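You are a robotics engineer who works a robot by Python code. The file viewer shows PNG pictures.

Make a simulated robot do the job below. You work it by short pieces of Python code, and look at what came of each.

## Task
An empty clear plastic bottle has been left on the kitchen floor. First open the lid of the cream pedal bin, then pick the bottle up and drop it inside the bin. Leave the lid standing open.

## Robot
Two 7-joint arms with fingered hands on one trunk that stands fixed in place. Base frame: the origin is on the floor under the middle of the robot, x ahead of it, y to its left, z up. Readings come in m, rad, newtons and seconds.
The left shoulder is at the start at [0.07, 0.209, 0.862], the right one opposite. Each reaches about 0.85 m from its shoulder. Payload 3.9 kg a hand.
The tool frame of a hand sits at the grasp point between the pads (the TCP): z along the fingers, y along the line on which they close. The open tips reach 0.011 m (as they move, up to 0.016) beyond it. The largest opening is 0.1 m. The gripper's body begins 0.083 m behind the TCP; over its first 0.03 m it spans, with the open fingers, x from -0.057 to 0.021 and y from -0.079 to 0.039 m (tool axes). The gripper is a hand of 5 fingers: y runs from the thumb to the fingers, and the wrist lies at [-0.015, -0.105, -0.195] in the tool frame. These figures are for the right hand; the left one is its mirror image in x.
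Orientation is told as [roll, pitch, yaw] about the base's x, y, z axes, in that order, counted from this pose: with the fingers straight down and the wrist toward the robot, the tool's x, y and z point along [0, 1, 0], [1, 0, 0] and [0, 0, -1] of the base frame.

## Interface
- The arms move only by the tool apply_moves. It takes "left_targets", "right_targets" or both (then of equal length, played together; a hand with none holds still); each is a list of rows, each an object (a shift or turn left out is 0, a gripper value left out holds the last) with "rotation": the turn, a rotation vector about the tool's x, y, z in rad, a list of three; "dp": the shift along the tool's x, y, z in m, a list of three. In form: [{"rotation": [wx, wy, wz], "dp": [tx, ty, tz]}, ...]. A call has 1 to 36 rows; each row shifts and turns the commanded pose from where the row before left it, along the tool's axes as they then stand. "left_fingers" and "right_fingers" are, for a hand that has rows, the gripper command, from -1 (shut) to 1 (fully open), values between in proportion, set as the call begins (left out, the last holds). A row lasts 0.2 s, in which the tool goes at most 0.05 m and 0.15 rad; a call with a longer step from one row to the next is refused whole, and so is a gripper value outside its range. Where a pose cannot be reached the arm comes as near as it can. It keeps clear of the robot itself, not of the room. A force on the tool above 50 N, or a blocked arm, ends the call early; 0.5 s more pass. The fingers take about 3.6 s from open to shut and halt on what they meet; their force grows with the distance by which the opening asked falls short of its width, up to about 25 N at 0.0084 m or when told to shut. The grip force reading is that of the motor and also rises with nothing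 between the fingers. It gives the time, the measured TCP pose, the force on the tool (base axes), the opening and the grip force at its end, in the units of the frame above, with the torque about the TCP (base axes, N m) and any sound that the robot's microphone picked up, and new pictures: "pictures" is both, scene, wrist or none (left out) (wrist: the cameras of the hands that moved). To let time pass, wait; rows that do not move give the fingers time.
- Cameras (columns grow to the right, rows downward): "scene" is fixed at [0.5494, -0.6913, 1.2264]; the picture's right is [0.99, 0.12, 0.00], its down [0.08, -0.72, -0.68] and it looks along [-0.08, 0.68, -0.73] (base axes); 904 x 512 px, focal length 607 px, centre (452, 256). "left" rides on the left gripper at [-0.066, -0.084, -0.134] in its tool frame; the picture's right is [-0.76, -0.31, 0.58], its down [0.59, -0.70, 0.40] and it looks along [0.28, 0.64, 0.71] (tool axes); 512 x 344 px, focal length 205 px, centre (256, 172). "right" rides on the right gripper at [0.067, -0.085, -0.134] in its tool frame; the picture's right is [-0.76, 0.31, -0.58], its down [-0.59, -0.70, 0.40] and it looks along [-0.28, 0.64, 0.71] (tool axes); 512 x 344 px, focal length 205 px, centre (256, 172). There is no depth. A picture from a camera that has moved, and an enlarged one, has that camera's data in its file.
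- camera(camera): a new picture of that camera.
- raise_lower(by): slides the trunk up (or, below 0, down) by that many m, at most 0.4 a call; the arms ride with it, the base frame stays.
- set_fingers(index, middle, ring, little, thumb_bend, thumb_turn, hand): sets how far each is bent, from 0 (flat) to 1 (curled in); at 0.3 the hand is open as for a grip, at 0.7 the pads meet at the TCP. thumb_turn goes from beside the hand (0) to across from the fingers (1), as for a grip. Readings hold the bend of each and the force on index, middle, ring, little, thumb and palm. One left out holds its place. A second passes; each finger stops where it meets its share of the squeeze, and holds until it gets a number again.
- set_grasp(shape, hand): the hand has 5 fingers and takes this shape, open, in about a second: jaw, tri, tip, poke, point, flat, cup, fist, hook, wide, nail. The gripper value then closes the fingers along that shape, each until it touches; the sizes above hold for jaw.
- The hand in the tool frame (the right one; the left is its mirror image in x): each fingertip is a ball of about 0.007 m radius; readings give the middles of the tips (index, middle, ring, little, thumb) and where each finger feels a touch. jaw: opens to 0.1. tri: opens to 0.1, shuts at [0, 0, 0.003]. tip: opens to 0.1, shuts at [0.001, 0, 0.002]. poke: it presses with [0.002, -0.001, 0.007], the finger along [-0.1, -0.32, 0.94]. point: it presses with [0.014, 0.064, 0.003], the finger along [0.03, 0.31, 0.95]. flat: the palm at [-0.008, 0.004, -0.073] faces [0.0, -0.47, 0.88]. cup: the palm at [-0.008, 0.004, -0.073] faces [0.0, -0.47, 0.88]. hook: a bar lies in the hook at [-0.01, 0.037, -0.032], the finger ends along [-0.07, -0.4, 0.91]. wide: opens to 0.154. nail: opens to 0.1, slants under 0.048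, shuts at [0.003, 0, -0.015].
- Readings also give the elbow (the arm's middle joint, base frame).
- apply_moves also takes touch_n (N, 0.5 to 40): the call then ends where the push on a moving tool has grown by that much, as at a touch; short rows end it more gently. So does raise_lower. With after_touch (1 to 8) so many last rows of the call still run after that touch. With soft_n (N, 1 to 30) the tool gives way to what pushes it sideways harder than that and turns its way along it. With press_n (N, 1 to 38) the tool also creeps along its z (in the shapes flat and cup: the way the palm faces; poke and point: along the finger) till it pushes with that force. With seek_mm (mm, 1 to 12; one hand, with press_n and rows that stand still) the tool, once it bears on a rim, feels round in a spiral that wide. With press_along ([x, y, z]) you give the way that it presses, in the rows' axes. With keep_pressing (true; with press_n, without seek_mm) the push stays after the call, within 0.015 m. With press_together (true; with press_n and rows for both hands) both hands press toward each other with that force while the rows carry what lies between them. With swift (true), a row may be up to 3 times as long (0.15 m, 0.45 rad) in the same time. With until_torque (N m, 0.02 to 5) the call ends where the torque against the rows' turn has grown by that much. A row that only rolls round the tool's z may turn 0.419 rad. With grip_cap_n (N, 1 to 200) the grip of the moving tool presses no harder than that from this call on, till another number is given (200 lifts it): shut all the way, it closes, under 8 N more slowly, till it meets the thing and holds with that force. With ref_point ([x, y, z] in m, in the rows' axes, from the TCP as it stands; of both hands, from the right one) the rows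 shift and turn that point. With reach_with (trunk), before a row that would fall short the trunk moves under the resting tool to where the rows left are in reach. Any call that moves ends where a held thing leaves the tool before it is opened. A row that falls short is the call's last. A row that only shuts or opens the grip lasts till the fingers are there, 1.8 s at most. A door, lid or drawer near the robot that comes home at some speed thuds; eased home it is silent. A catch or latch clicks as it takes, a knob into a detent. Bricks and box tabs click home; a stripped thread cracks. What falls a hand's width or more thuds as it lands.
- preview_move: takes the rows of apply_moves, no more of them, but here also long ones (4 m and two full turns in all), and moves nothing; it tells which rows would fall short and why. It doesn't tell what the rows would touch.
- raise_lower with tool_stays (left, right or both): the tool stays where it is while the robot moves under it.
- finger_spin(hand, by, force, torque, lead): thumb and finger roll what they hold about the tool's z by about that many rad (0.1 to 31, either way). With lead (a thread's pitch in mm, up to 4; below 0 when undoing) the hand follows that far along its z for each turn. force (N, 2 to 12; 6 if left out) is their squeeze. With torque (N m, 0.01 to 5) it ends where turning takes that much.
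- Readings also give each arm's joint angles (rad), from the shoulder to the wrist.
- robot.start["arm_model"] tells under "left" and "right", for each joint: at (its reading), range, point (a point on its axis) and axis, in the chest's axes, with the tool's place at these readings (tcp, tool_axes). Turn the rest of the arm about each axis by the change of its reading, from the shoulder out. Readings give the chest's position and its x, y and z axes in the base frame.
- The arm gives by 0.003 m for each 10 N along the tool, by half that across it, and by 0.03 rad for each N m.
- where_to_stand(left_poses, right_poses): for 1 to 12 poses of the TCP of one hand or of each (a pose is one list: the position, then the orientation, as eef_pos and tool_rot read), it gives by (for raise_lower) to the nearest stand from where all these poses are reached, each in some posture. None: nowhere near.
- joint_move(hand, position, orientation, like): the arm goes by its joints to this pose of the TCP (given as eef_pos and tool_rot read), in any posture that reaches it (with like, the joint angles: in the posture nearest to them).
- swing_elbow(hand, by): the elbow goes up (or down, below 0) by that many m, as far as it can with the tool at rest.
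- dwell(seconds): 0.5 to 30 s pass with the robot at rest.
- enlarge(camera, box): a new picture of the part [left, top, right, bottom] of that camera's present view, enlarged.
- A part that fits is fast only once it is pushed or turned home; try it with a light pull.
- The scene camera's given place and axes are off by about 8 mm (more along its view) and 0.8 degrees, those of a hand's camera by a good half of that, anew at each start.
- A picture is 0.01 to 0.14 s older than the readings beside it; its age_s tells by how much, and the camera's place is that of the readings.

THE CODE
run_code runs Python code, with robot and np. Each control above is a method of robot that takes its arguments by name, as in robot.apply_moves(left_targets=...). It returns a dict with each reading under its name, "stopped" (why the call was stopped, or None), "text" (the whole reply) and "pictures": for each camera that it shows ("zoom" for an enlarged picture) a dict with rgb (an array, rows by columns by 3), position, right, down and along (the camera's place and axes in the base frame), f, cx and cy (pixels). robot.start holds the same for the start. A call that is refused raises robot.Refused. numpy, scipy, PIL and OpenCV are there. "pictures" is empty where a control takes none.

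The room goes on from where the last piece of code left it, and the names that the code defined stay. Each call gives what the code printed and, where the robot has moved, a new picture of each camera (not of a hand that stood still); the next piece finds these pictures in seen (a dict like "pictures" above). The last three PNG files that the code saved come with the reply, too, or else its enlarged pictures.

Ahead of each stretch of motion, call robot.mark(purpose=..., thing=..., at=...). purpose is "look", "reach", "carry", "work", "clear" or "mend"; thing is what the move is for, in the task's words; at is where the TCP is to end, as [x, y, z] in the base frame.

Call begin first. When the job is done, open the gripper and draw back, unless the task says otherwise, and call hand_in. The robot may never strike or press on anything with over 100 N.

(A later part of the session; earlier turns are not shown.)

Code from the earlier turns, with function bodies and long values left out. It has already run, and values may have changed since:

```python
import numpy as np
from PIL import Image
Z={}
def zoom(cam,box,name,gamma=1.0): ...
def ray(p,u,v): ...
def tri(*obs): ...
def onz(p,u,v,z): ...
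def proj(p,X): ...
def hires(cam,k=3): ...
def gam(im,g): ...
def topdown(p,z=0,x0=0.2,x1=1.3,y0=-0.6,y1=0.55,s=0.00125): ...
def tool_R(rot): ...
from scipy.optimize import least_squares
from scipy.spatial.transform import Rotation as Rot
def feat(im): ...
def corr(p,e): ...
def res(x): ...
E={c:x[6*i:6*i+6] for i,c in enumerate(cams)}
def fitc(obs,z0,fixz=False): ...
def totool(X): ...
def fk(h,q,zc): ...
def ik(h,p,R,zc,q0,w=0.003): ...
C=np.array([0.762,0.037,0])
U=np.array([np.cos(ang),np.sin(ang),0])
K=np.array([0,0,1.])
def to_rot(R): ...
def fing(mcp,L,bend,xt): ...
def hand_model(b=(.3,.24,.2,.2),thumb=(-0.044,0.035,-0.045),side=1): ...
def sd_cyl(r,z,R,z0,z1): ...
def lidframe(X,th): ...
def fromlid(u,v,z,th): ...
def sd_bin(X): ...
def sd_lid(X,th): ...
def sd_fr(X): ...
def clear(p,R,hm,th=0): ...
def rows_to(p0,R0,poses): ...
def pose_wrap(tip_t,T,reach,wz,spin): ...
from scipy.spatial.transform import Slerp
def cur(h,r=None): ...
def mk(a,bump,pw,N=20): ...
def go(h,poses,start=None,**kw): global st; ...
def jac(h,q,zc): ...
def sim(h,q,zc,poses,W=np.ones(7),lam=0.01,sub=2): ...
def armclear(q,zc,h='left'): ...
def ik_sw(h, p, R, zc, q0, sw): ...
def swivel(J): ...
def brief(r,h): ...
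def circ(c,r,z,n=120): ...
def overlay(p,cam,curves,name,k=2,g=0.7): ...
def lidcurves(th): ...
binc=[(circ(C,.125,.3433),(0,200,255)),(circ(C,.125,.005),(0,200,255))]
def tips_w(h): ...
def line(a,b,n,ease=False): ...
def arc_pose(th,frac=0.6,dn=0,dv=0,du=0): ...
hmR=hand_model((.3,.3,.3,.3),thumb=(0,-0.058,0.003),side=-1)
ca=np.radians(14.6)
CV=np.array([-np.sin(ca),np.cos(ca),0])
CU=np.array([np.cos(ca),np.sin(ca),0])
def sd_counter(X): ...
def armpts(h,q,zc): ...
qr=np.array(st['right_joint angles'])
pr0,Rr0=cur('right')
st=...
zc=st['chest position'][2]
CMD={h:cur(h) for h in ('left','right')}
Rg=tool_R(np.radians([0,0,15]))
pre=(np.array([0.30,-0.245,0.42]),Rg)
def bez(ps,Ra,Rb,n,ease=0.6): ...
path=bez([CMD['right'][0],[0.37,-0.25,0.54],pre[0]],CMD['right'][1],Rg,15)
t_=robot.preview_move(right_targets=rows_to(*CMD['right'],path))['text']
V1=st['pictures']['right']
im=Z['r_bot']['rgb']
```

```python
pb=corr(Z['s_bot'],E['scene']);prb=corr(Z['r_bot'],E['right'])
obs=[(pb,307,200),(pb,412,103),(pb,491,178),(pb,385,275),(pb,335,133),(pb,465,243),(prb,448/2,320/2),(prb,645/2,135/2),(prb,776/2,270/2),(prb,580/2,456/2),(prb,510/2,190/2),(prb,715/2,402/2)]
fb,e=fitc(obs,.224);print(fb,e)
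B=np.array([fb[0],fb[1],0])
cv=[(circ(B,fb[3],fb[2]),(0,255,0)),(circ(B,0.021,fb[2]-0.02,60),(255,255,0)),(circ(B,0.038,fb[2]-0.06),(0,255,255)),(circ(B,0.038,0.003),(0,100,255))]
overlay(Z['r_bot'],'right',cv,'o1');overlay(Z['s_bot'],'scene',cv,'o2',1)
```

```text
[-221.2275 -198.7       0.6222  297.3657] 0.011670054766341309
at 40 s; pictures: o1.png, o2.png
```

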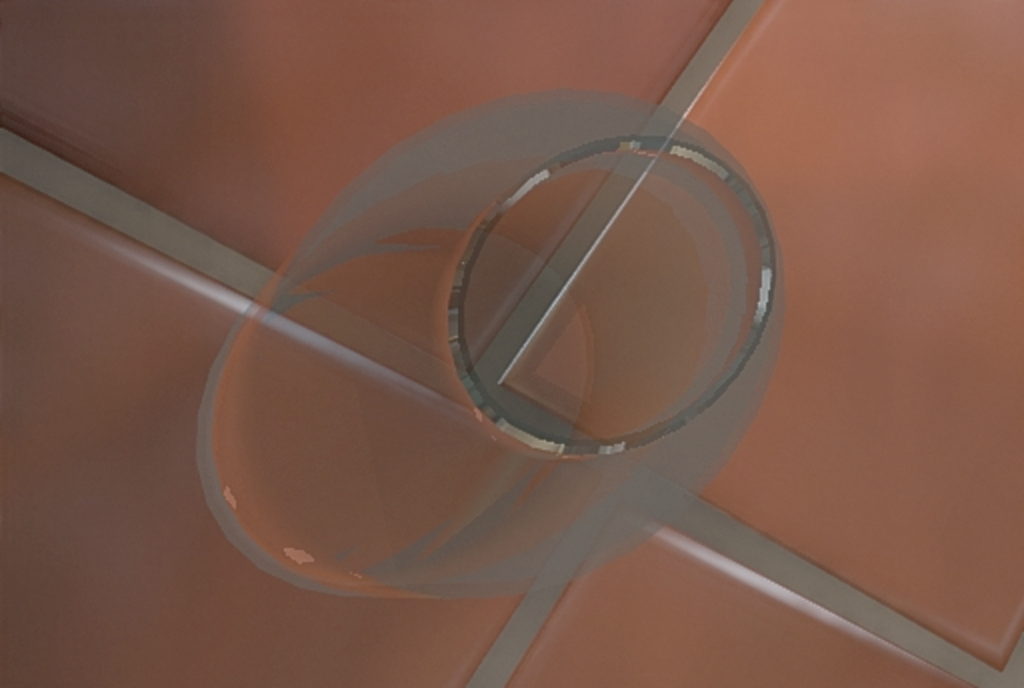

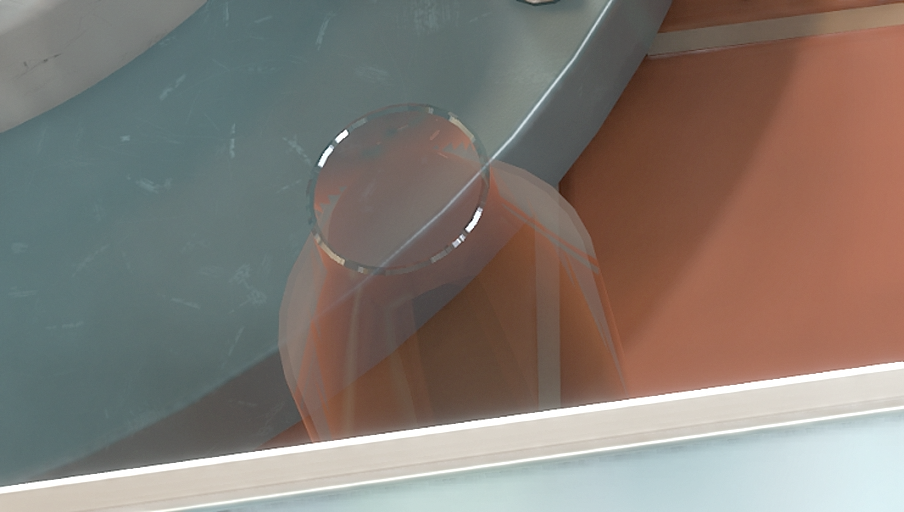

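```python
s=least_squares(lambda x:[np.linalg.norm(onz(p,u,v,x[2])[:2]-x[:2])-x[3] for p,u,v in obs],[.258,-.225,.224,.021]);fb=s.x;print(fb,np.abs(s.fun).max())
B=np.array([fb[0],fb[1],0])
cv=[(circ(B,fb[3],fb[2]),(0,255,0)),(circ(B,0.021,fb[2]-0.02,60),(255,255,0)),(circ(B,0.038,fb[2]-0.06),(0,255,255)),(circ(B,0.038,0.003),(0,100,255))]
overlay(Z['r_bot'],'right',cv,'o1');overlay(Z['s_bot'],'scene',cv,'o2',1)
```

```text
[ 0.2589 -0.2248  0.2256  0.0219] 0.0007515636819155833
at 40 s; pictures: o1.png, o2.png
```

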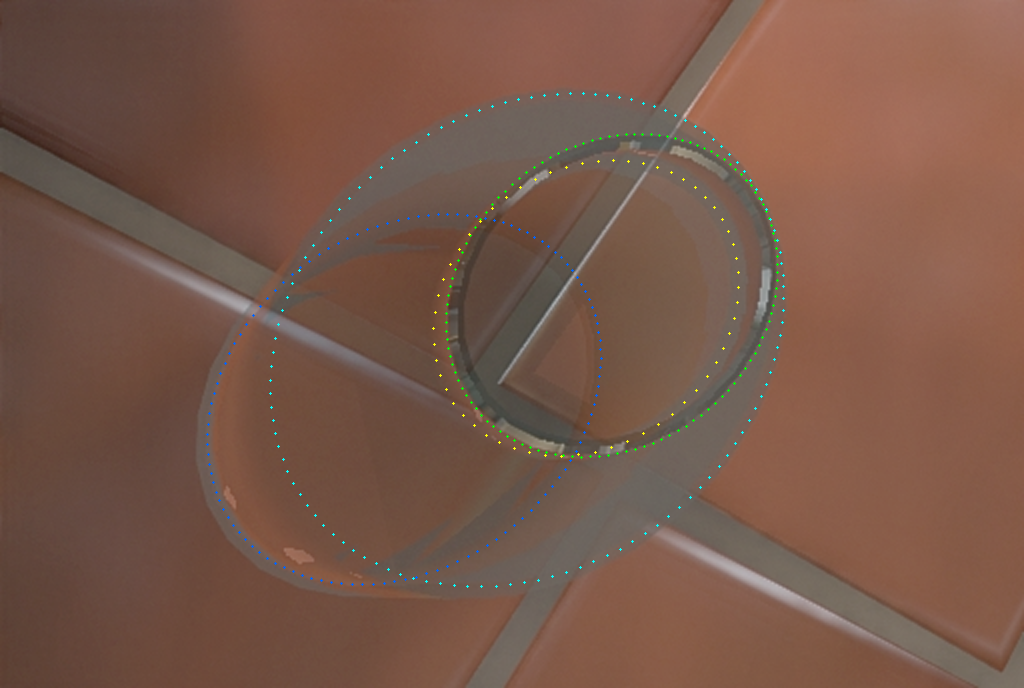

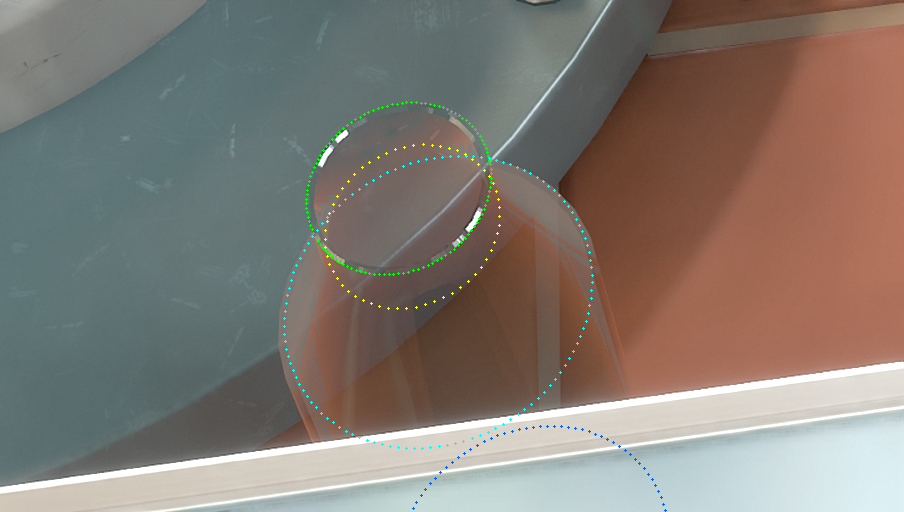

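```python
gp=np.array([B[0],B[1],0.216])-Rg@np.array([-0.002,-0.0005,0])
robot.mark(purpose='reach',thing='empty clear plastic bottle',at=gp.round(3).tolist())
st=robot.set_grasp(shape='tri',hand='right');print(st['right_fingertips'])
path=bez([CMD['right'][0],gp+[0,0,0.12],gp+[0,0,0.07],gp],Rg,Rg,12,ease=0.85)
t_=robot.preview_move(right_targets=rows_to(*CMD['right'],path))['text'];print(t_)
assert t_.startswith('every')
_=go('right',path,right_fingers=0.45,pictures='both')
brief(st,'right')
cv2_=cv+[(tips_w('right'),(255,0,0))]
overlay(zoom('right',[150,130,340,290],'tmp',0.7),'right',cv2_,'o1');overlay(zoom('scene',[265,400,385,495],'s_bot'),'scene',cv2_,'o2',1)
```

```text
[[0.0079, 0.0547, 0.0001], [-0.009, 0.0571, 0.0038], [-0.0242, -0.0156, -0.0347], [-0.0355, -0.0135, -0.0417], [0.0008, -0.0585, 0.0033]]
every row is in reach
right fingertips at the last pose, as now bent (base frame): [[0.31, -0.2, 0.217], [0.316, -0.216, 0.213], [0.25, -0.249, 0.253], [0.254, -0.26, 0.259], [0.203, -0.237, 0.214]]
stopped None pos [ 0.2595 -0.2213  0.2169] err [0.0007 0.0014 0.0009] [ 0.  -0.1  0.1] F [-0.1, 0.2, 0.8] fing [0.1, 0.1, 0.0, 0.0, 0.1, 0.0] elbow [0.2928, -0.3018, 0.7221] q [1.068, 0.358, 0.15, 1.611, -0.819, 1.302, -0.668] chest [-0.0001, 0.0002, 0.8762]
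time: 44.2
right_eef_pos: [0.2595, -0.2213, 0.2169]
right_tool_rot: [0.0, -0.002, 0.264]
right_ft_force: [-0.1, 0.2, 0.8]
right_torque: [-0.02, -0.04, 0.03]
right_finger_gap: 0.072
right_grasp_force: 0.1
right_shape: tri
right_bend: [0.41, 0.41, 0.94, 0.96, 0.41, 0.99]
right_finger forces: [0.1, 0.1, 0.0, 0.0, 0.1, 0.0]
right_fingertips: [[0.0073, 0.0433, 0.003], [-0.0094, 0.044, 0.0041], [-0.0237, -0.0167, -0.0415], [-0.033, -0.0164, -0.0488], [0.0001, -0.0439, 0.0029]]
right_joint angles: [1.068, 0.358, 0.15, 1.611, -0.819, 1.302, -0.668]
right_elbow: [0.2928, -0.3018, 0.7221]
right joints allow a turn about the tool's z of: [5.585, -2.793]
trunk travel left (down, up): [-0.518, 0.322]
chest position: [-0.0001, 0.0002, 0.8762]
chest axes: [[1.0, 0.0, 0.0], [0.0, 1.0, 0.0], [0.0, 0.0, 1.0]]
stops so far: 1
at 44 s; pictures: scene, right, o1.png, s_bot.png, o2.png
```

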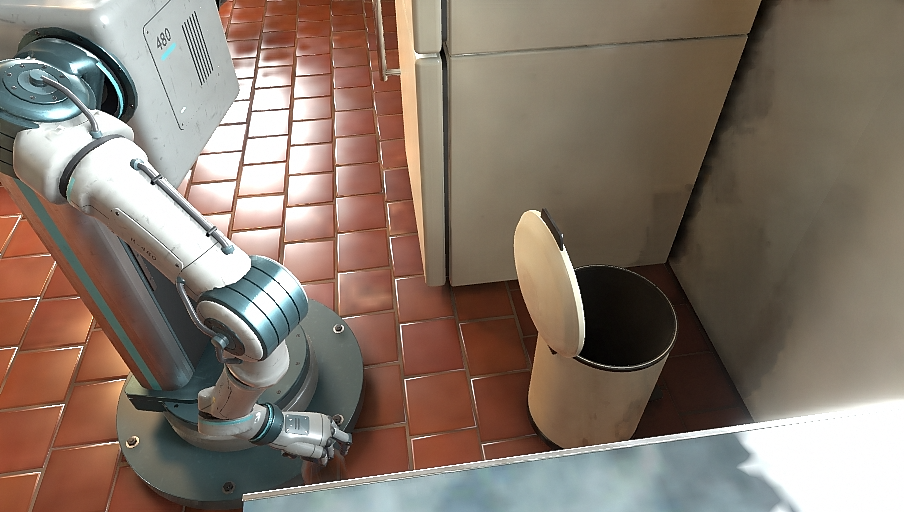

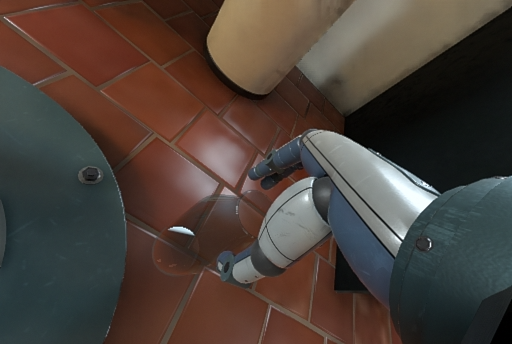

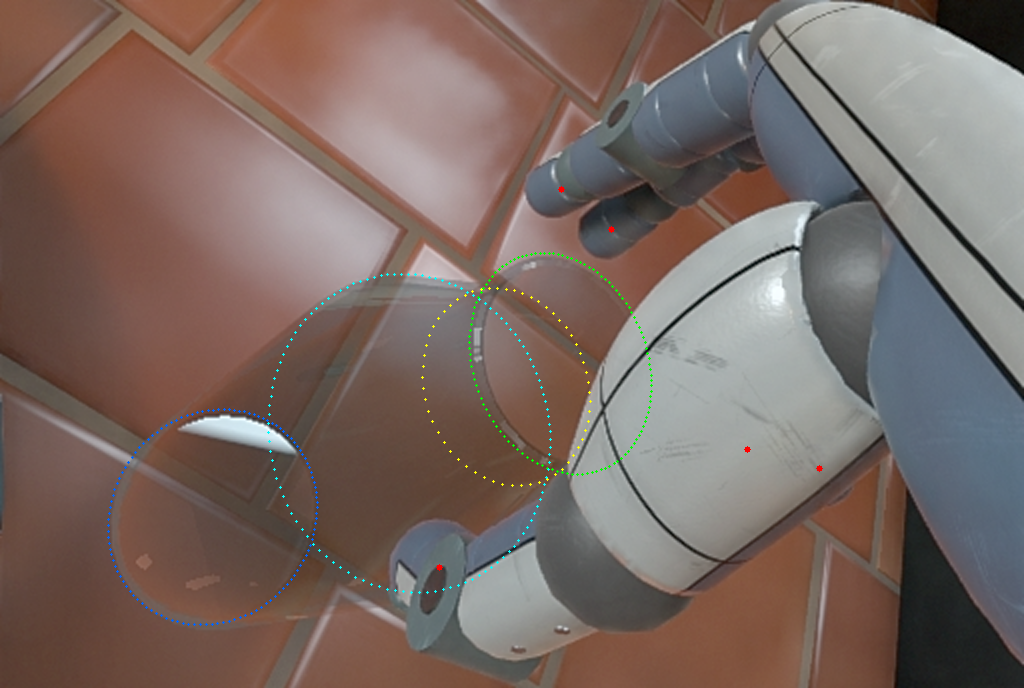

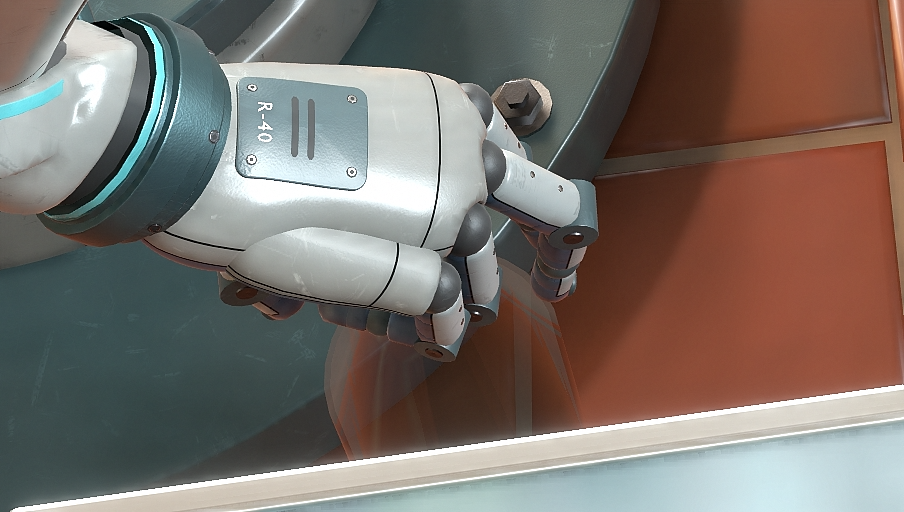

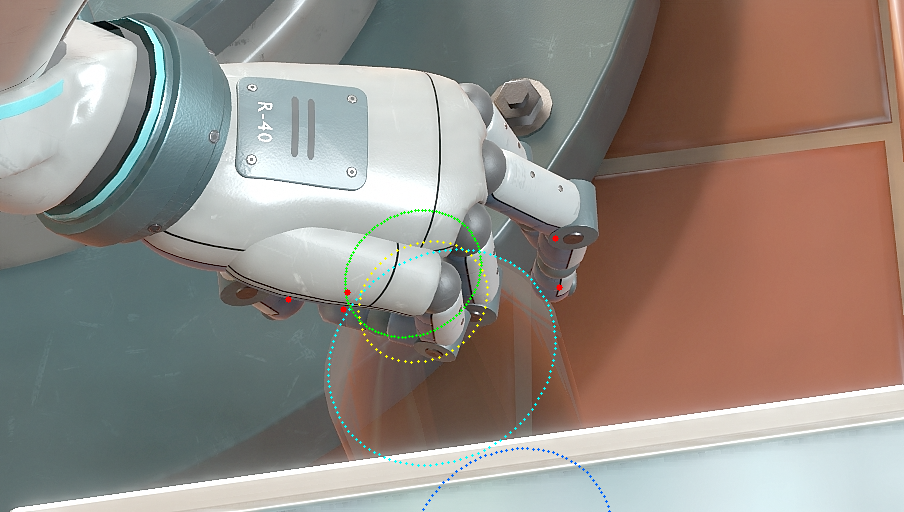

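```python
g2=(gp+Rg@np.array([-0.002,-0.001,0.001]),Rg)
_=go('right',[g2]*8,right_fingers=-1,grip_cap_n=9,pictures='wrist')
brief(st,'right')
overlay(zoom('right',[150,130,340,290],'tmp',0.7),'right',cv,'o1')
```

```text
stopped None pos [ 0.2589 -0.2245  0.2153] err [0.0005 0.0004 0.0003] [ 0.  -0.1  0.1] F [1.6, -0.4, 0.9] fing [0.1, 1.0, 0.0, 0.1, 0.7, 0.0] elbow [0.2958, -0.308, 0.7179] q [1.065, 0.36, 0.147, 1.606, -0.822, 1.302, -0.665] chest [-0.0001, 0.0002, 0.8762]
time: 46.3
right_eef_pos: [0.2589, -0.2245, 0.2153]
right_tool_rot: [0.0, -0.002, 0.264]
right_ft_force: [1.6, -0.4, 0.9]
right_mean force: [0.09, -0.06, 0.11]
right_torque: [-0.02, 0.02, -0.01]
right_finger_gap: 0.0527
right_grasp_force: 2.5
right_shape: tri
right_bend: [0.41, 0.64, 0.94, 0.96, 0.43, 1.0]
right_finger forces: [0.1, 1.0, 0.0, 0.1, 0.7, 0.0]
right_fingertips: [[0.0083, 0.0425, 0.0041], [-0.0084, 0.0128, 0.0054], [-0.0237, -0.0167, -0.0415], [-0.033, -0.0164, -0.0488], [0.0008, -0.0418, 0.0024]]
right_touch: [-, [-0.0082, 0.0072, 0.0045], -, -, [0.0009, -0.0349, 0.0028]]
right_joint angles: [1.065, 0.36, 0.147, 1.606, -0.822, 1.302, -0.665]
right_elbow: [0.2958, -0.308, 0.7179]
right joints allow a turn about the tool's z of: [5.585, -2.793]
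trunk travel left (down, up): [-0.518, 0.322]
chest position: [-0.0001, 0.0002, 0.8762]
chest axes: [[1.0, 0.0, 0.0], [0.0, 1.0, 0.0], [0.0, 0.0, 1.0]]
stops so far: 1
at 46 s; pictures: scene, right, tmp.png, o1.png
```

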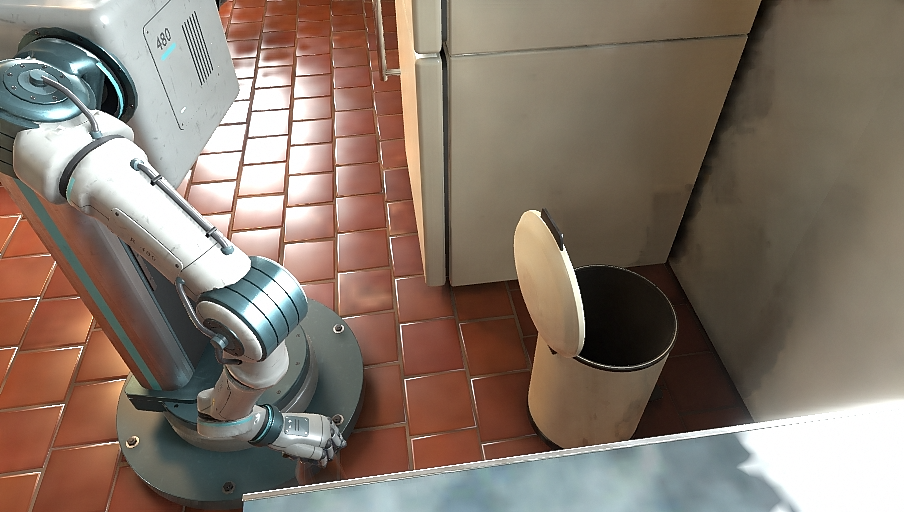

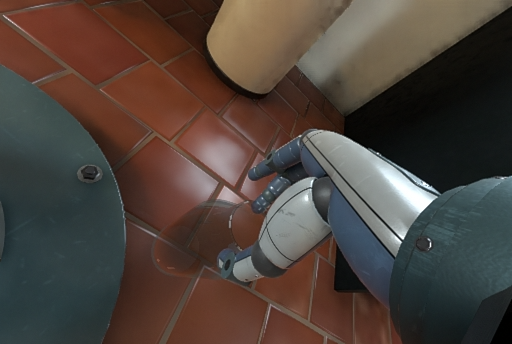

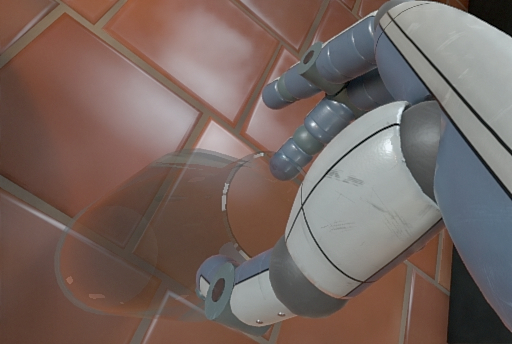

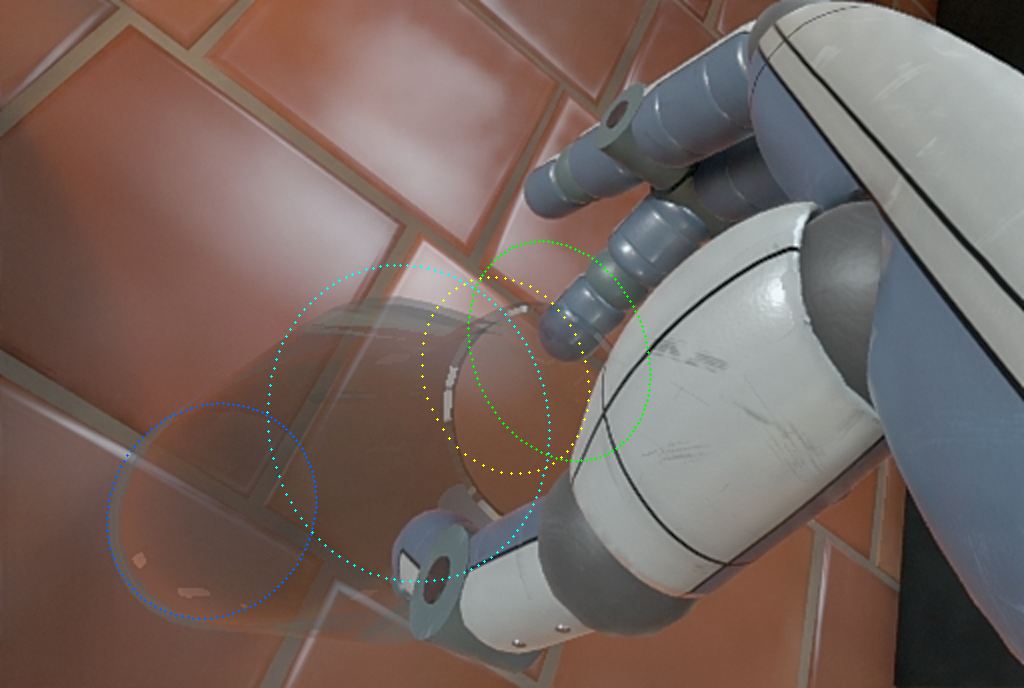

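```python
st=robot.dwell(seconds=1.0)
brief(st,'right')
overlay(zoom('right',[150,130,340,290],'tmp',0.7),'right',cv,'o1')
```

```text
time: 47.3
right_eef_pos: [0.2591, -0.2245, 0.2154]
right_tool_rot: [-0.002, -0.004, 0.264]
right_ft_force: [0.5, 0.3, 0.9]
right_mean force: [0.57, -0.28, 0.1]
right_torque: [-0.01, -0.07, 0.02]
right_finger_gap: 0.0414
right_grasp_force: 8.9
right_shape: tri
right_bend: [0.49, 0.62, 0.99, 1.0, 0.5, 0.99]
right_finger forces: [0.0, 9.5, 0.1, 0.0, 9.0, 0.1]
right_fingertips: [[0.0081, 0.0327, 0.0041], [-0.0077, 0.0163, 0.0061], [-0.0227, -0.0194, -0.0484], [-0.031, -0.0177, -0.0592], [0.0018, -0.0359, 0.0037]]
right_touch: [-, [-0.0082, 0.0118, 0.0054], -, -, [0.0018, -0.0307, 0.0032]]
right_joint angles: [1.065, 0.36, 0.147, 1.606, -0.824, 1.304, -0.667]
right_elbow: [0.2958, -0.308, 0.7179]
trunk travel left (down, up): [-0.518, 0.322]
chest position: [-0.0001, 0.0002, 0.8762]
chest axes: [[1.0, 0.0, 0.0], [0.0, 1.0, 0.0], [0.0, 0.0, 1.0]]
stops so far: 1
at 47 s; pictures: scene, right, tmp.png, o1.png
```

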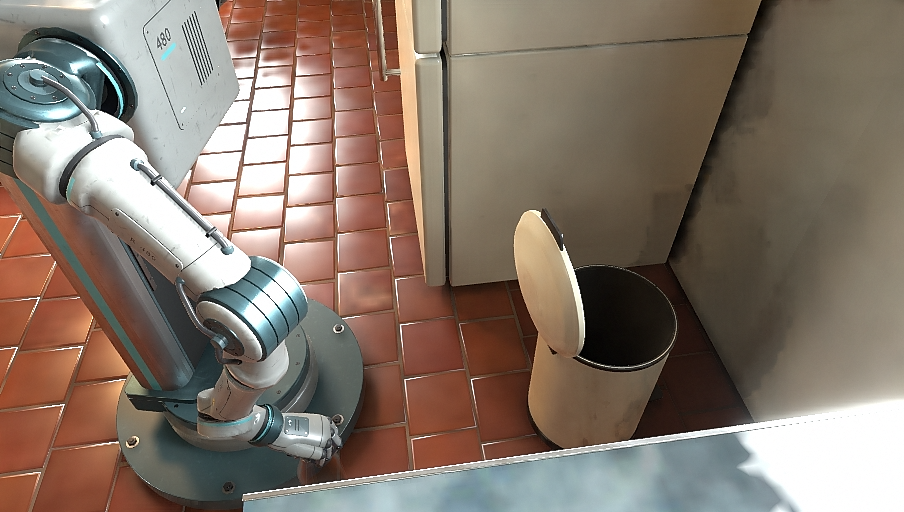

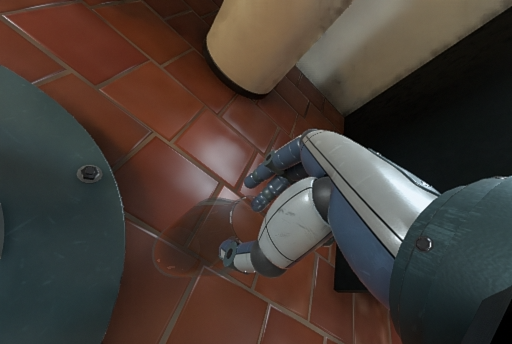

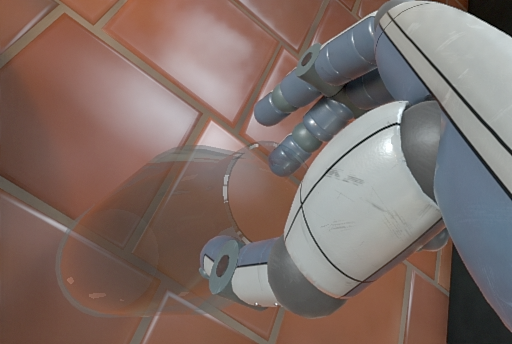

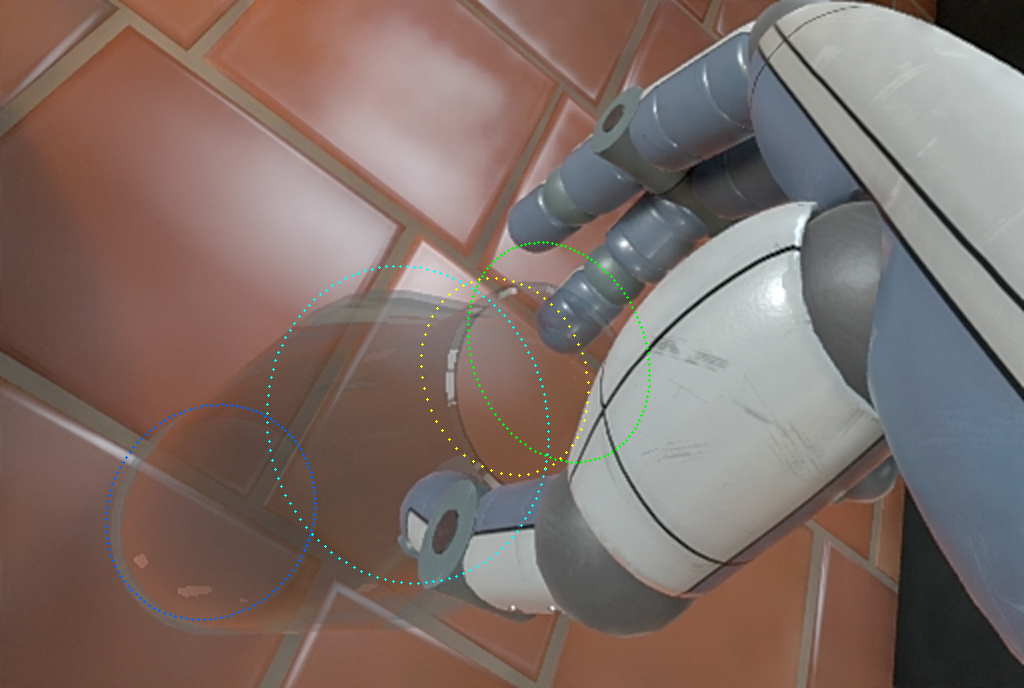

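```python
Rd=tool_R(np.radians([0,-7,23]))
neck_t=np.array([0,-0.008,0.0]);bot_t=np.array([0,-0.002,0.215])
pd=C-0.015*U+0.565*K
robot.mark(purpose='carry',thing='empty clear plastic bottle',at=pd.round(3).tolist())
_=go('right',[(g2[0]+[0,0,z],Rg) for z in (0.004,0.012,0.026,0.044,0.06,0.07)],pictures='wrist')
brief(st,'right')
def bottle_curves():
    p,R=cur('right');return [(p+(circ([0,0],r_,0)+c_)@R.T,col) for c_,r_,col in ((neck_t+[0,0,-0.01],.022,(0,255,0)),(bot_t,.039,(0,100,255)))]
overlay(zoom('right',[130,130,340,300],'tmp',0.7),'right',bottle_curves(),'o1')
```

```text
stopped None pos [ 0.2587 -0.2249  0.2874] err [0.0003 0.     0.0024] [ 0.  -0.1  0.1] F [-1.0, 0.4, -1.1] fing [0.0, 8.7, 0.0, 0.0, 8.7, 0.0] elbow [0.3155, -0.3232, 0.7758] q [1.295, 0.421, 0.075, 1.922, -0.86, 1.396, -0.77] chest [0.0, 0.0001, 0.8758]
time: 49.0
right_eef_pos: [0.2587, -0.2249, 0.2874]
right_tool_rot: [0.0, -0.002, 0.264]
right_ft_force: [-1.0, 0.4, -1.1]
right_torque: [-0.02, -0.01, -0.01]
right_finger_gap: 0.0412
right_grasp_force: 8.7
right_shape: tri
right_bend: [0.49, 0.61, 1.0, 1.0, 0.5, 0.99]
right_finger forces: [0.0, 8.7, 0.0, 0.0, 8.7, 0.0]
right_fingertips: [[0.0081, 0.0327, 0.0041], [-0.0077, 0.0163, 0.0061], [-0.0231, -0.0204, -0.0538], [-0.032, -0.0169, -0.062], [0.0012, -0.0359, 0.0039]]
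right_touch: [-, [-0.0077, 0.0123, 0.0055], -, -, [0.0007, -0.0305, 0.0035]]
right_joint angles: [1.295, 0.421, 0.075, 1.922, -0.86, 1.396, -0.77]
right_elbow: [0.3155, -0.3232, 0.7758]
right joints allow a turn about the tool's z of: [5.411, -3.142]
trunk travel left (down, up): [-0.518, 0.322]
chest position: [0.0, 0.0001, 0.8758]
chest axes: [[1.0, 0.0, -0.0001], [0.0, 1.0, 0.0001], [0.0001, -0.0001, 1.0]]
stops so far: 1
at 49 s; pictures: scene, right, tmp.png, o1.png
```

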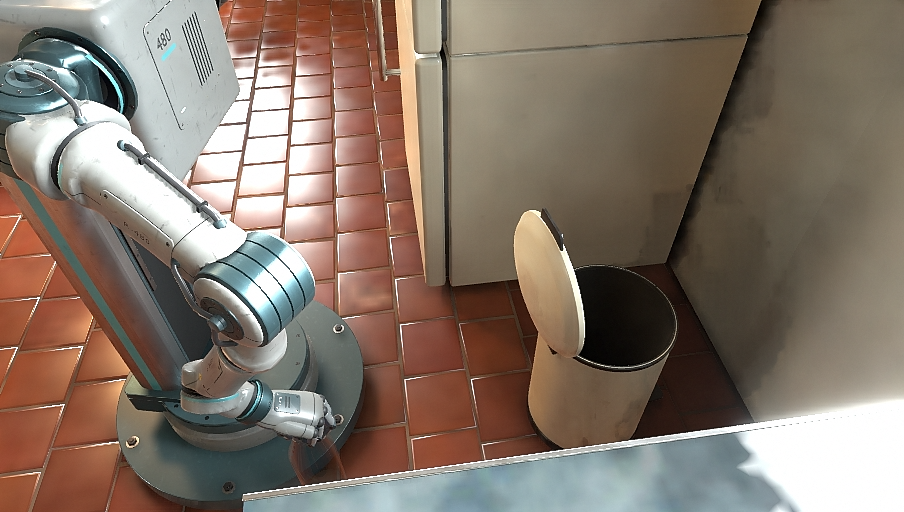

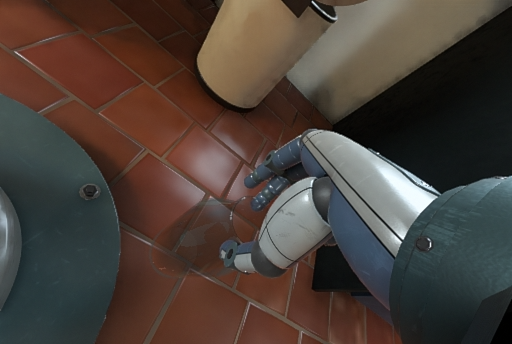

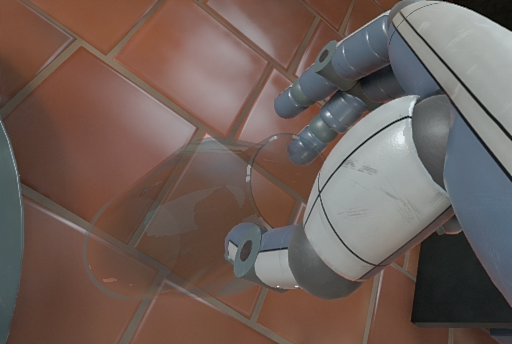

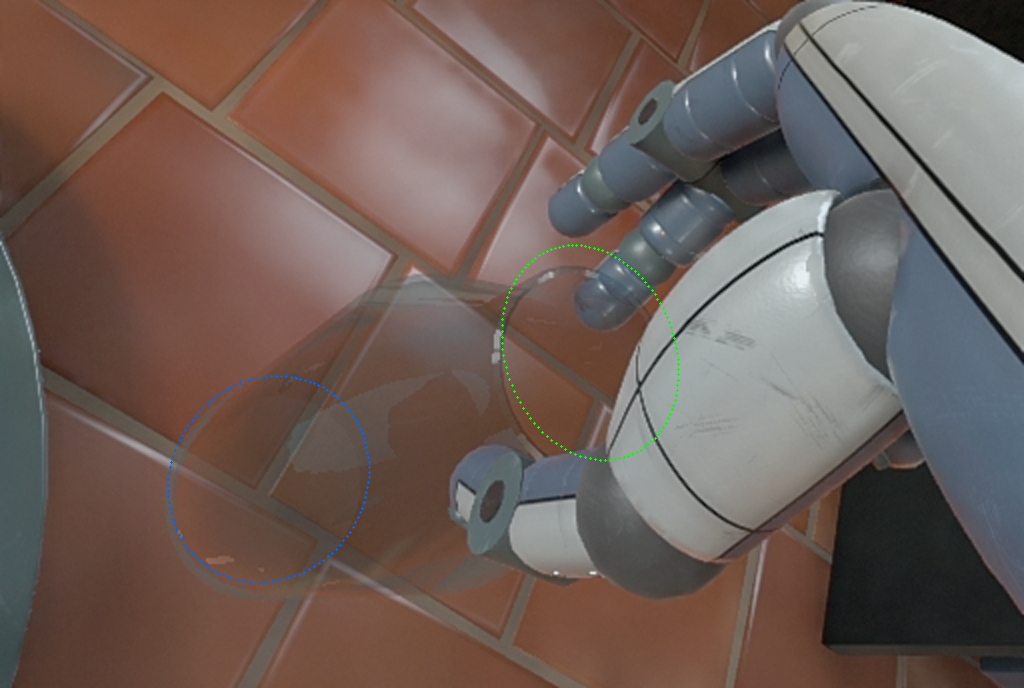

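```python
neck_t=np.array([-0.003,-0.010,-0.008]);bot_t=np.array([-0.003,-0.008,0.217])
TH=np.radians(95)
def sd_lid2(X): 
    u,v,z=lidframe(X,TH);d=np.stack([np.abs(u-.132)-.014,np.abs(v)-.04,np.abs(z-.353)-.004],-1)
    return np.minimum(sd_lid(X,TH),np.linalg.norm(np.maximum(d,0),axis=-1))
def sd_wall(X):
    r_=np.linalg.norm((X-C)[...,:2],axis=-1);return np.hypot(np.maximum(np.abs(r_-.12)-.005,0),np.maximum(X[...,2]-.35,0))
BP=np.vstack([circ([0,0],r_,0,16)+neck_t+(bot_t-neck_t)*t for t,r_ in [(0,.022)]+[(t,.039) for t in np.linspace(.25,1,10)]])
Rd=tool_R(np.radians([0,-6,23]))
pd=C-0.005*U+0.56*K
above=pd+[0,0,0.055]
path=bez([CMD['right'][0],[0.28,-0.23,0.42],[0.66,-0.36,0.62],[0.87,-0.25,0.66],pd+[0.02,-0.03,0.10],above],Rg,Rd,32,ease=0.8)
down=line(path[-1],(pd,Rd),4,True)
qs=sim('right',st['right_joint angles'],zc,path+down)
for (p,R),q in zip(path+down,qs):
    X=p+BP@R.T;Hh=p+hmR[0]@R.T;A_=armpts('right',q,zc)
    print(p.round(3),'bottle',sd_lid2(X).min().round(3),sd_wall(X).min().round(3),'hand',(sd_lid2(Hh)-hmR[1]).min().round(3),(sd_counter(Hh)-hmR[1]).min().round(3),'arm',sd_lid2(A_).min().round(3),sd_counter(A_).min().round(3),q[3].round(2))
rows=rows_to(*CMD['right'],path+down);print(max(np.linalg.norm(x['dp']) for x in rows))
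print(robot.preview_move(right_targets=rows)['text'])
```

```text
[ 0.26  -0.225  0.291] bottle 0.403 0.411 hand 0.356 0.282 arm 0.437 0.231 1.94
[ 0.262 -0.226  0.3  ] bottle 0.398 0.409 hand 0.351 0.28 arm 0.438 0.229 1.97
[ 0.268 -0.228  0.312] bottle 0.39 0.405 hand 0.345 0.277 arm 0.441 0.225 2.01
[ 0.276 -0.23   0.327] bottle 0.38 0.398 hand 0.335 0.272 arm 0.445 0.221 2.05
[ 0.29  -0.234  0.345] bottle 0.365 0.387 hand 0.322 0.265 arm 0.447 0.218 2.1
[ 0.308 -0.239  0.365] bottle 0.347 0.373 hand 0.305 0.256 arm 0.447 0.216 2.14
[ 0.332 -0.244  0.388] bottle 0.324 0.356 hand 0.283 0.244 arm 0.442 0.216 2.17
[ 0.361 -0.25   0.413] bottle 0.297 0.334 hand 0.258 0.229 arm 0.429 0.219 2.19
[ 0.395 -0.256  0.438] bottle 0.267 0.31 hand 0.228 0.209 arm 0.409 0.222 2.18
[ 0.433 -0.261  0.464] bottle 0.234 0.284 hand 0.198 0.192 arm 0.39 0.22 2.14
[ 0.474 -0.264  0.49 ] bottle 0.201 0.256 hand 0.17 0.178 arm 0.37 0.216 2.06
[ 0.516 -0.265  0.515] bottle 0.17 0.227 hand 0.145 0.166 arm 0.35 0.21 1.97
[ 0.559 -0.262  0.539] bottle 0.141 0.199 hand 0.121 0.157 arm 0.333 0.202 1.85
[ 0.601 -0.256  0.561] bottle 0.109 0.171 hand 0.108 0.152 arm 0.316 0.195 1.71
[ 0.64  -0.246  0.58 ] bottle 0.083 0.146 hand 0.108 0.151 arm 0.303 0.191 1.56
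[ 0.675 -0.232  0.597] bottle 0.061 0.123 hand 0.115 0.155 arm 0.291 0.195 1.41
[ 0.706 -0.214  0.611] bottle 0.047 0.103 hand 0.123 0.164 arm 0.281 0.204 1.27
[ 0.731 -0.192  0.622] bottle 0.04 0.088 hand 0.112 0.178 arm 0.272 0.219 1.12
[ 0.751 -0.168  0.631] bottle 0.036 0.077 hand 0.104 0.195 arm 0.262 0.237 0.99
[ 0.765 -0.142  0.637] bottle 0.039 0.072 hand 0.094 0.216 arm 0.252 0.258 0.88
[ 0.774 -0.116  0.64 ] bottle 0.047 0.072 hand 0.087 0.239 arm 0.243 0.278 0.78
[ 0.779 -0.09   0.642] bottle 0.06 0.072 hand 0.082 0.262 arm 0.233 0.299 0.7
[ 0.781 -0.065  0.642] bottle 0.071 0.072 hand 0.078 0.285 arm 0.224 0.318 0.65
[ 0.779 -0.042  0.64 ] bottle 0.079 0.071 hand 0.071 0.307 arm 0.217 0.335 0.62
[ 0.777 -0.022  0.638] bottle 0.084 0.071 hand 0.069 0.327 arm 0.21 0.349 0.61
[ 0.773 -0.005  0.634] bottle 0.087 0.074 hand 0.069 0.343 arm 0.205 0.361 0.61
[0.769 0.009 0.631] bottle 0.088 0.078 hand 0.07 0.357 arm 0.2 0.369 0.61
[0.765 0.019 0.627] bottle 0.089 0.081 hand 0.071 0.367 arm 0.196 0.374 0.63
[0.762 0.026 0.623] bottle 0.089 0.083 hand 0.069 0.375 arm 0.192 0.377 0.64
[0.76  0.031 0.62 ] bottle 0.088 0.084 hand 0.068 0.379 arm 0.188 0.379 0.65
[0.758 0.034 0.617] bottle 0.088 0.085 hand 0.067 0.382 arm 0.185 0.381 0.65
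[0.757 0.035 0.615] bottle 0.087 0.084 hand 0.067 0.384 arm 0.183 0.381 0.66
[0.757 0.035 0.606] bottle 0.086 0.079 hand 0.066 0.384 arm 0.175 0.382 0.64
[0.757 0.035 0.588] bottle 0.085 0.071 hand 0.064 0.384 arm 0.156 0.385 0.6
[0.757 0.035 0.569] bottle 0.083 0.066 hand 0.063 0.384 arm 0.137 0.39 0.54
[0.757 0.035 0.56 ] bottle 0.082 0.066 hand 0.059 0.384 arm 0.128 0.392 0.5
0.04953296428407487
every row is in reach
right fingertips at the last pose, as now bent (base frame): [[0.784, 0.055, 0.56], [0.776, 0.034, 0.557], [0.743, 0.004, 0.613], [0.749, -0.004, 0.621], [0.725, 0.022, 0.553]]
at 49 s; pictures: scene
```

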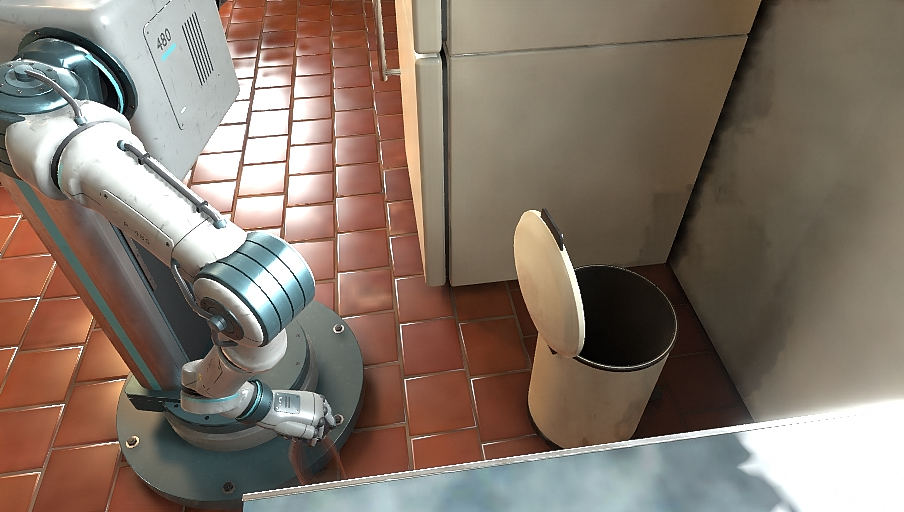

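```python
pd=C-0.012*U+0.54*K
path=bez([CMD['right'][0],[0.28,-0.23,0.42],[0.68,-0.40,0.63],[0.90,-0.26,0.66],pd+[0.01,-0.01,0.14],pd],Rg,Rd,36,ease=0.8)
qs=sim('right',st['right_joint angles'],zc,path)
M=np.array([[sd_lid2(p+BP@R.T).min(),sd_wall(p+BP@R.T).min(),(sd_lid2(p+hmR[0]@R.T)-hmR[1]).min(),sd_counter(armpts('right',q,zc)).min(),q[3]] for (p,R),q in zip(path,qs)]).min(0)
rows=rows_to(*CMD['right'],path);ms=max(np.linalg.norm(x['dp']) for x in rows);print(M,ms)
t_=robot.preview_move(right_targets=rows)['text'];print(t_)
assert t_.startswith('every') and M[:3].min()>0.033 and ms<0.05
robot.mark(purpose='carry',thing='empty clear plastic bottle',at=pd.round(3).tolist())
_=go('right',path,pictures='wrist')
brief(st,'right')
overlay(zoom('scene',[440,110,760,400],'tmp',0.7),'scene',bottle_curves()+binc[:1],'o2',1)
```

```text
[0.0445 0.0473 0.0397 0.1729 0.5423] 0.04532724309289136
every row is in reach
right fingertips at the last pose, as now bent (base frame): [[0.778, 0.052, 0.54], [0.77, 0.031, 0.537], [0.737, 0.001, 0.592], [0.742, -0.006, 0.601], [0.718, 0.019, 0.533]]
stopped None pos [0.7515 0.0323 0.54  ] err [ 0.0005 -0.      0.    ] [ 0.1 -0.  -0.2] F [-0.9, 1.2, -0.9] fing [0.1, 9.1, 0.0, 0.1, 9.3, 0.1] elbow [0.3527, -0.1497, 0.8522] q [1.571, -0.147, 0.546, 0.545, -0.613, -0.421, 0.241] chest [0.0001, 0.0002, 0.8763]
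time: 56.4
right_eef_pos: [0.7515, 0.0323, 0.54]
right_tool_rot: [0.001, -0.106, 0.398]
right_ft_force: [-0.9, 1.2, -0.9]
right_torque: [-0.05, 0.03, -0.01]
right_finger_gap: 0.0412
right_grasp_force: 9.3
right_shape: tri
right_bend: [0.49, 0.62, 1.0, 1.0, 0.5, 0.99]
right_finger forces: [0.1, 9.1, 0.0, 0.1, 9.3, 0.1]
right_fingertips: [[0.0081, 0.0327, 0.0041], [-0.0072, 0.0153, 0.0062], [-0.0231, -0.0204, -0.0538], [-0.032, -0.0169, -0.062], [0.002, -0.0364, 0.005]]
right_touch: [-, [-0.0067, 0.0114, 0.0066], -, -, [0.002, -0.0303, 0.004]]
right_joint angles: [1.571, -0.147, 0.546, 0.545, -0.613, -0.421, 0.241]
right_elbow: [0.3527, -0.1497, 0.8522]
right joints allow a turn about the tool's z of: [0.524, 0.0]
trunk travel left (down, up): [-0.518, 0.322]
chest position: [0.0001, 0.0002, 0.8763]
chest axes: [[1.0, 0.0, -0.0003], [0.0, 1.0, 0.0], [0.0003, 0.0, 1.0]]
stops so far: 1
at 56 s; pictures: scene, right, tmp.png, o2.png
```

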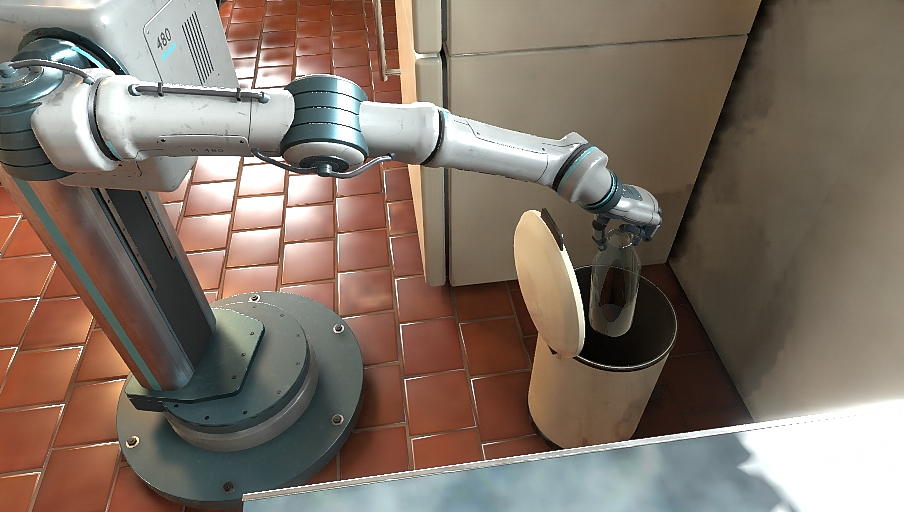

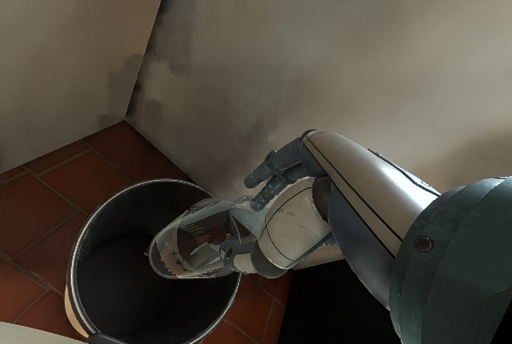

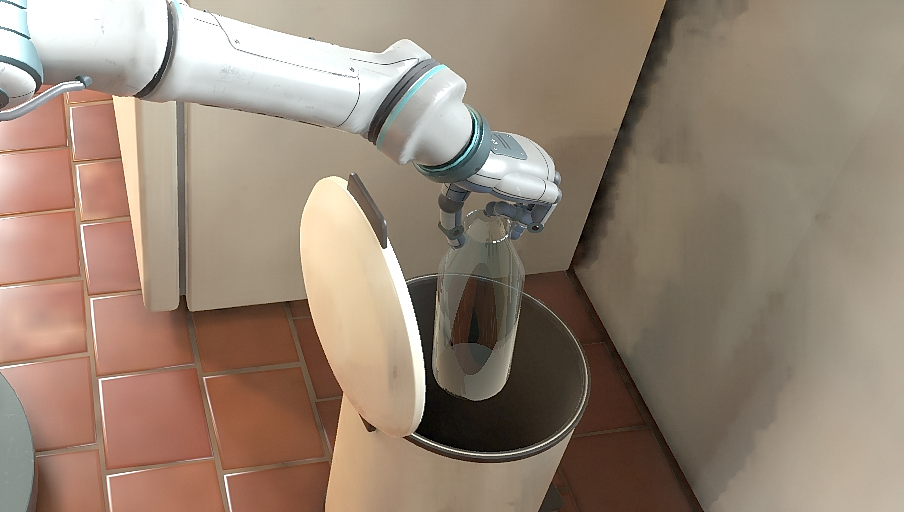

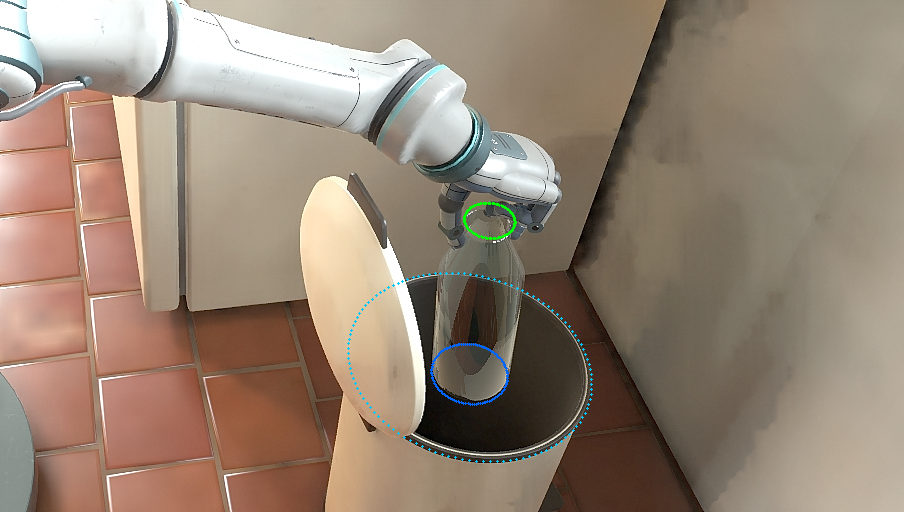

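```python
pend=np.array([0.56,-0.22,0.74])
robot.mark(purpose='clear',thing='empty clear plastic bottle',at=pend.tolist())
_=go('right',[CMD['right']],right_fingers=1,pictures='wrist')
brief(st,'right')
p=zoom('right',[50,170,260,344],'tmp',0.45)
Image.fromarray(gam(p['rgb'],0.45)).resize((1024,688),Image.BICUBIC).save('tmp.png')
```

```text
stopped None pos [0.7515 0.0323 0.5404] err [ 0.0005 -0.      0.0004] [-0.  -0.1 -0.2] F [-0.1, 0.5, 0.1] fing [0.0, 0.0, 0.1, 0.0, 0.0, 0.0] elbow [0.3527, -0.1497, 0.8522] q [1.571, -0.147, 0.546, 0.545, -0.613, -0.419, 0.241] chest [-0.0001, 0.0002, 0.8763]
time: 57.9
right_eef_pos: [0.7515, 0.0323, 0.5404]
right_tool_rot: [-0.001, -0.106, 0.398]
right_ft_force: [-0.1, 0.5, 0.1]
right_mean force: [0.06, -0.21, -0.7]
right_torque: [0.01, 0.0, 0.0]
right_finger_gap: 0.0997
right_grasp_force: 0.0
right_shape: tri
right_bend: [0.3, 0.3, 0.94, 0.96, 0.27, 0.98]
right_finger forces: [0.0, 0.0, 0.1, 0.0, 0.0, 0.0]
right_fingertips: [[0.009, 0.055, -0.0001], [-0.0077, 0.0568, 0.0038], [-0.0238, -0.0172, -0.0412], [-0.0327, -0.0159, -0.0499], [0.0, -0.0586, 0.0034]]
right_joint angles: [1.571, -0.147, 0.546, 0.545, -0.613, -0.419, 0.241]
right_elbow: [0.3527, -0.1497, 0.8522]
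right joints allow a turn about the tool's z of: [0.524, 0.0]
trunk travel left (down, up): [-0.518, 0.322]
chest position: [-0.0001, 0.0002, 0.8763]
chest axes: [[1.0, 0.0, 0.0], [0.0, 1.0, 0.0], [0.0, 0.0, 1.0]]
heard: thud
stops so far: 1
at 58 s; pictures: scene, right, tmp.png
```

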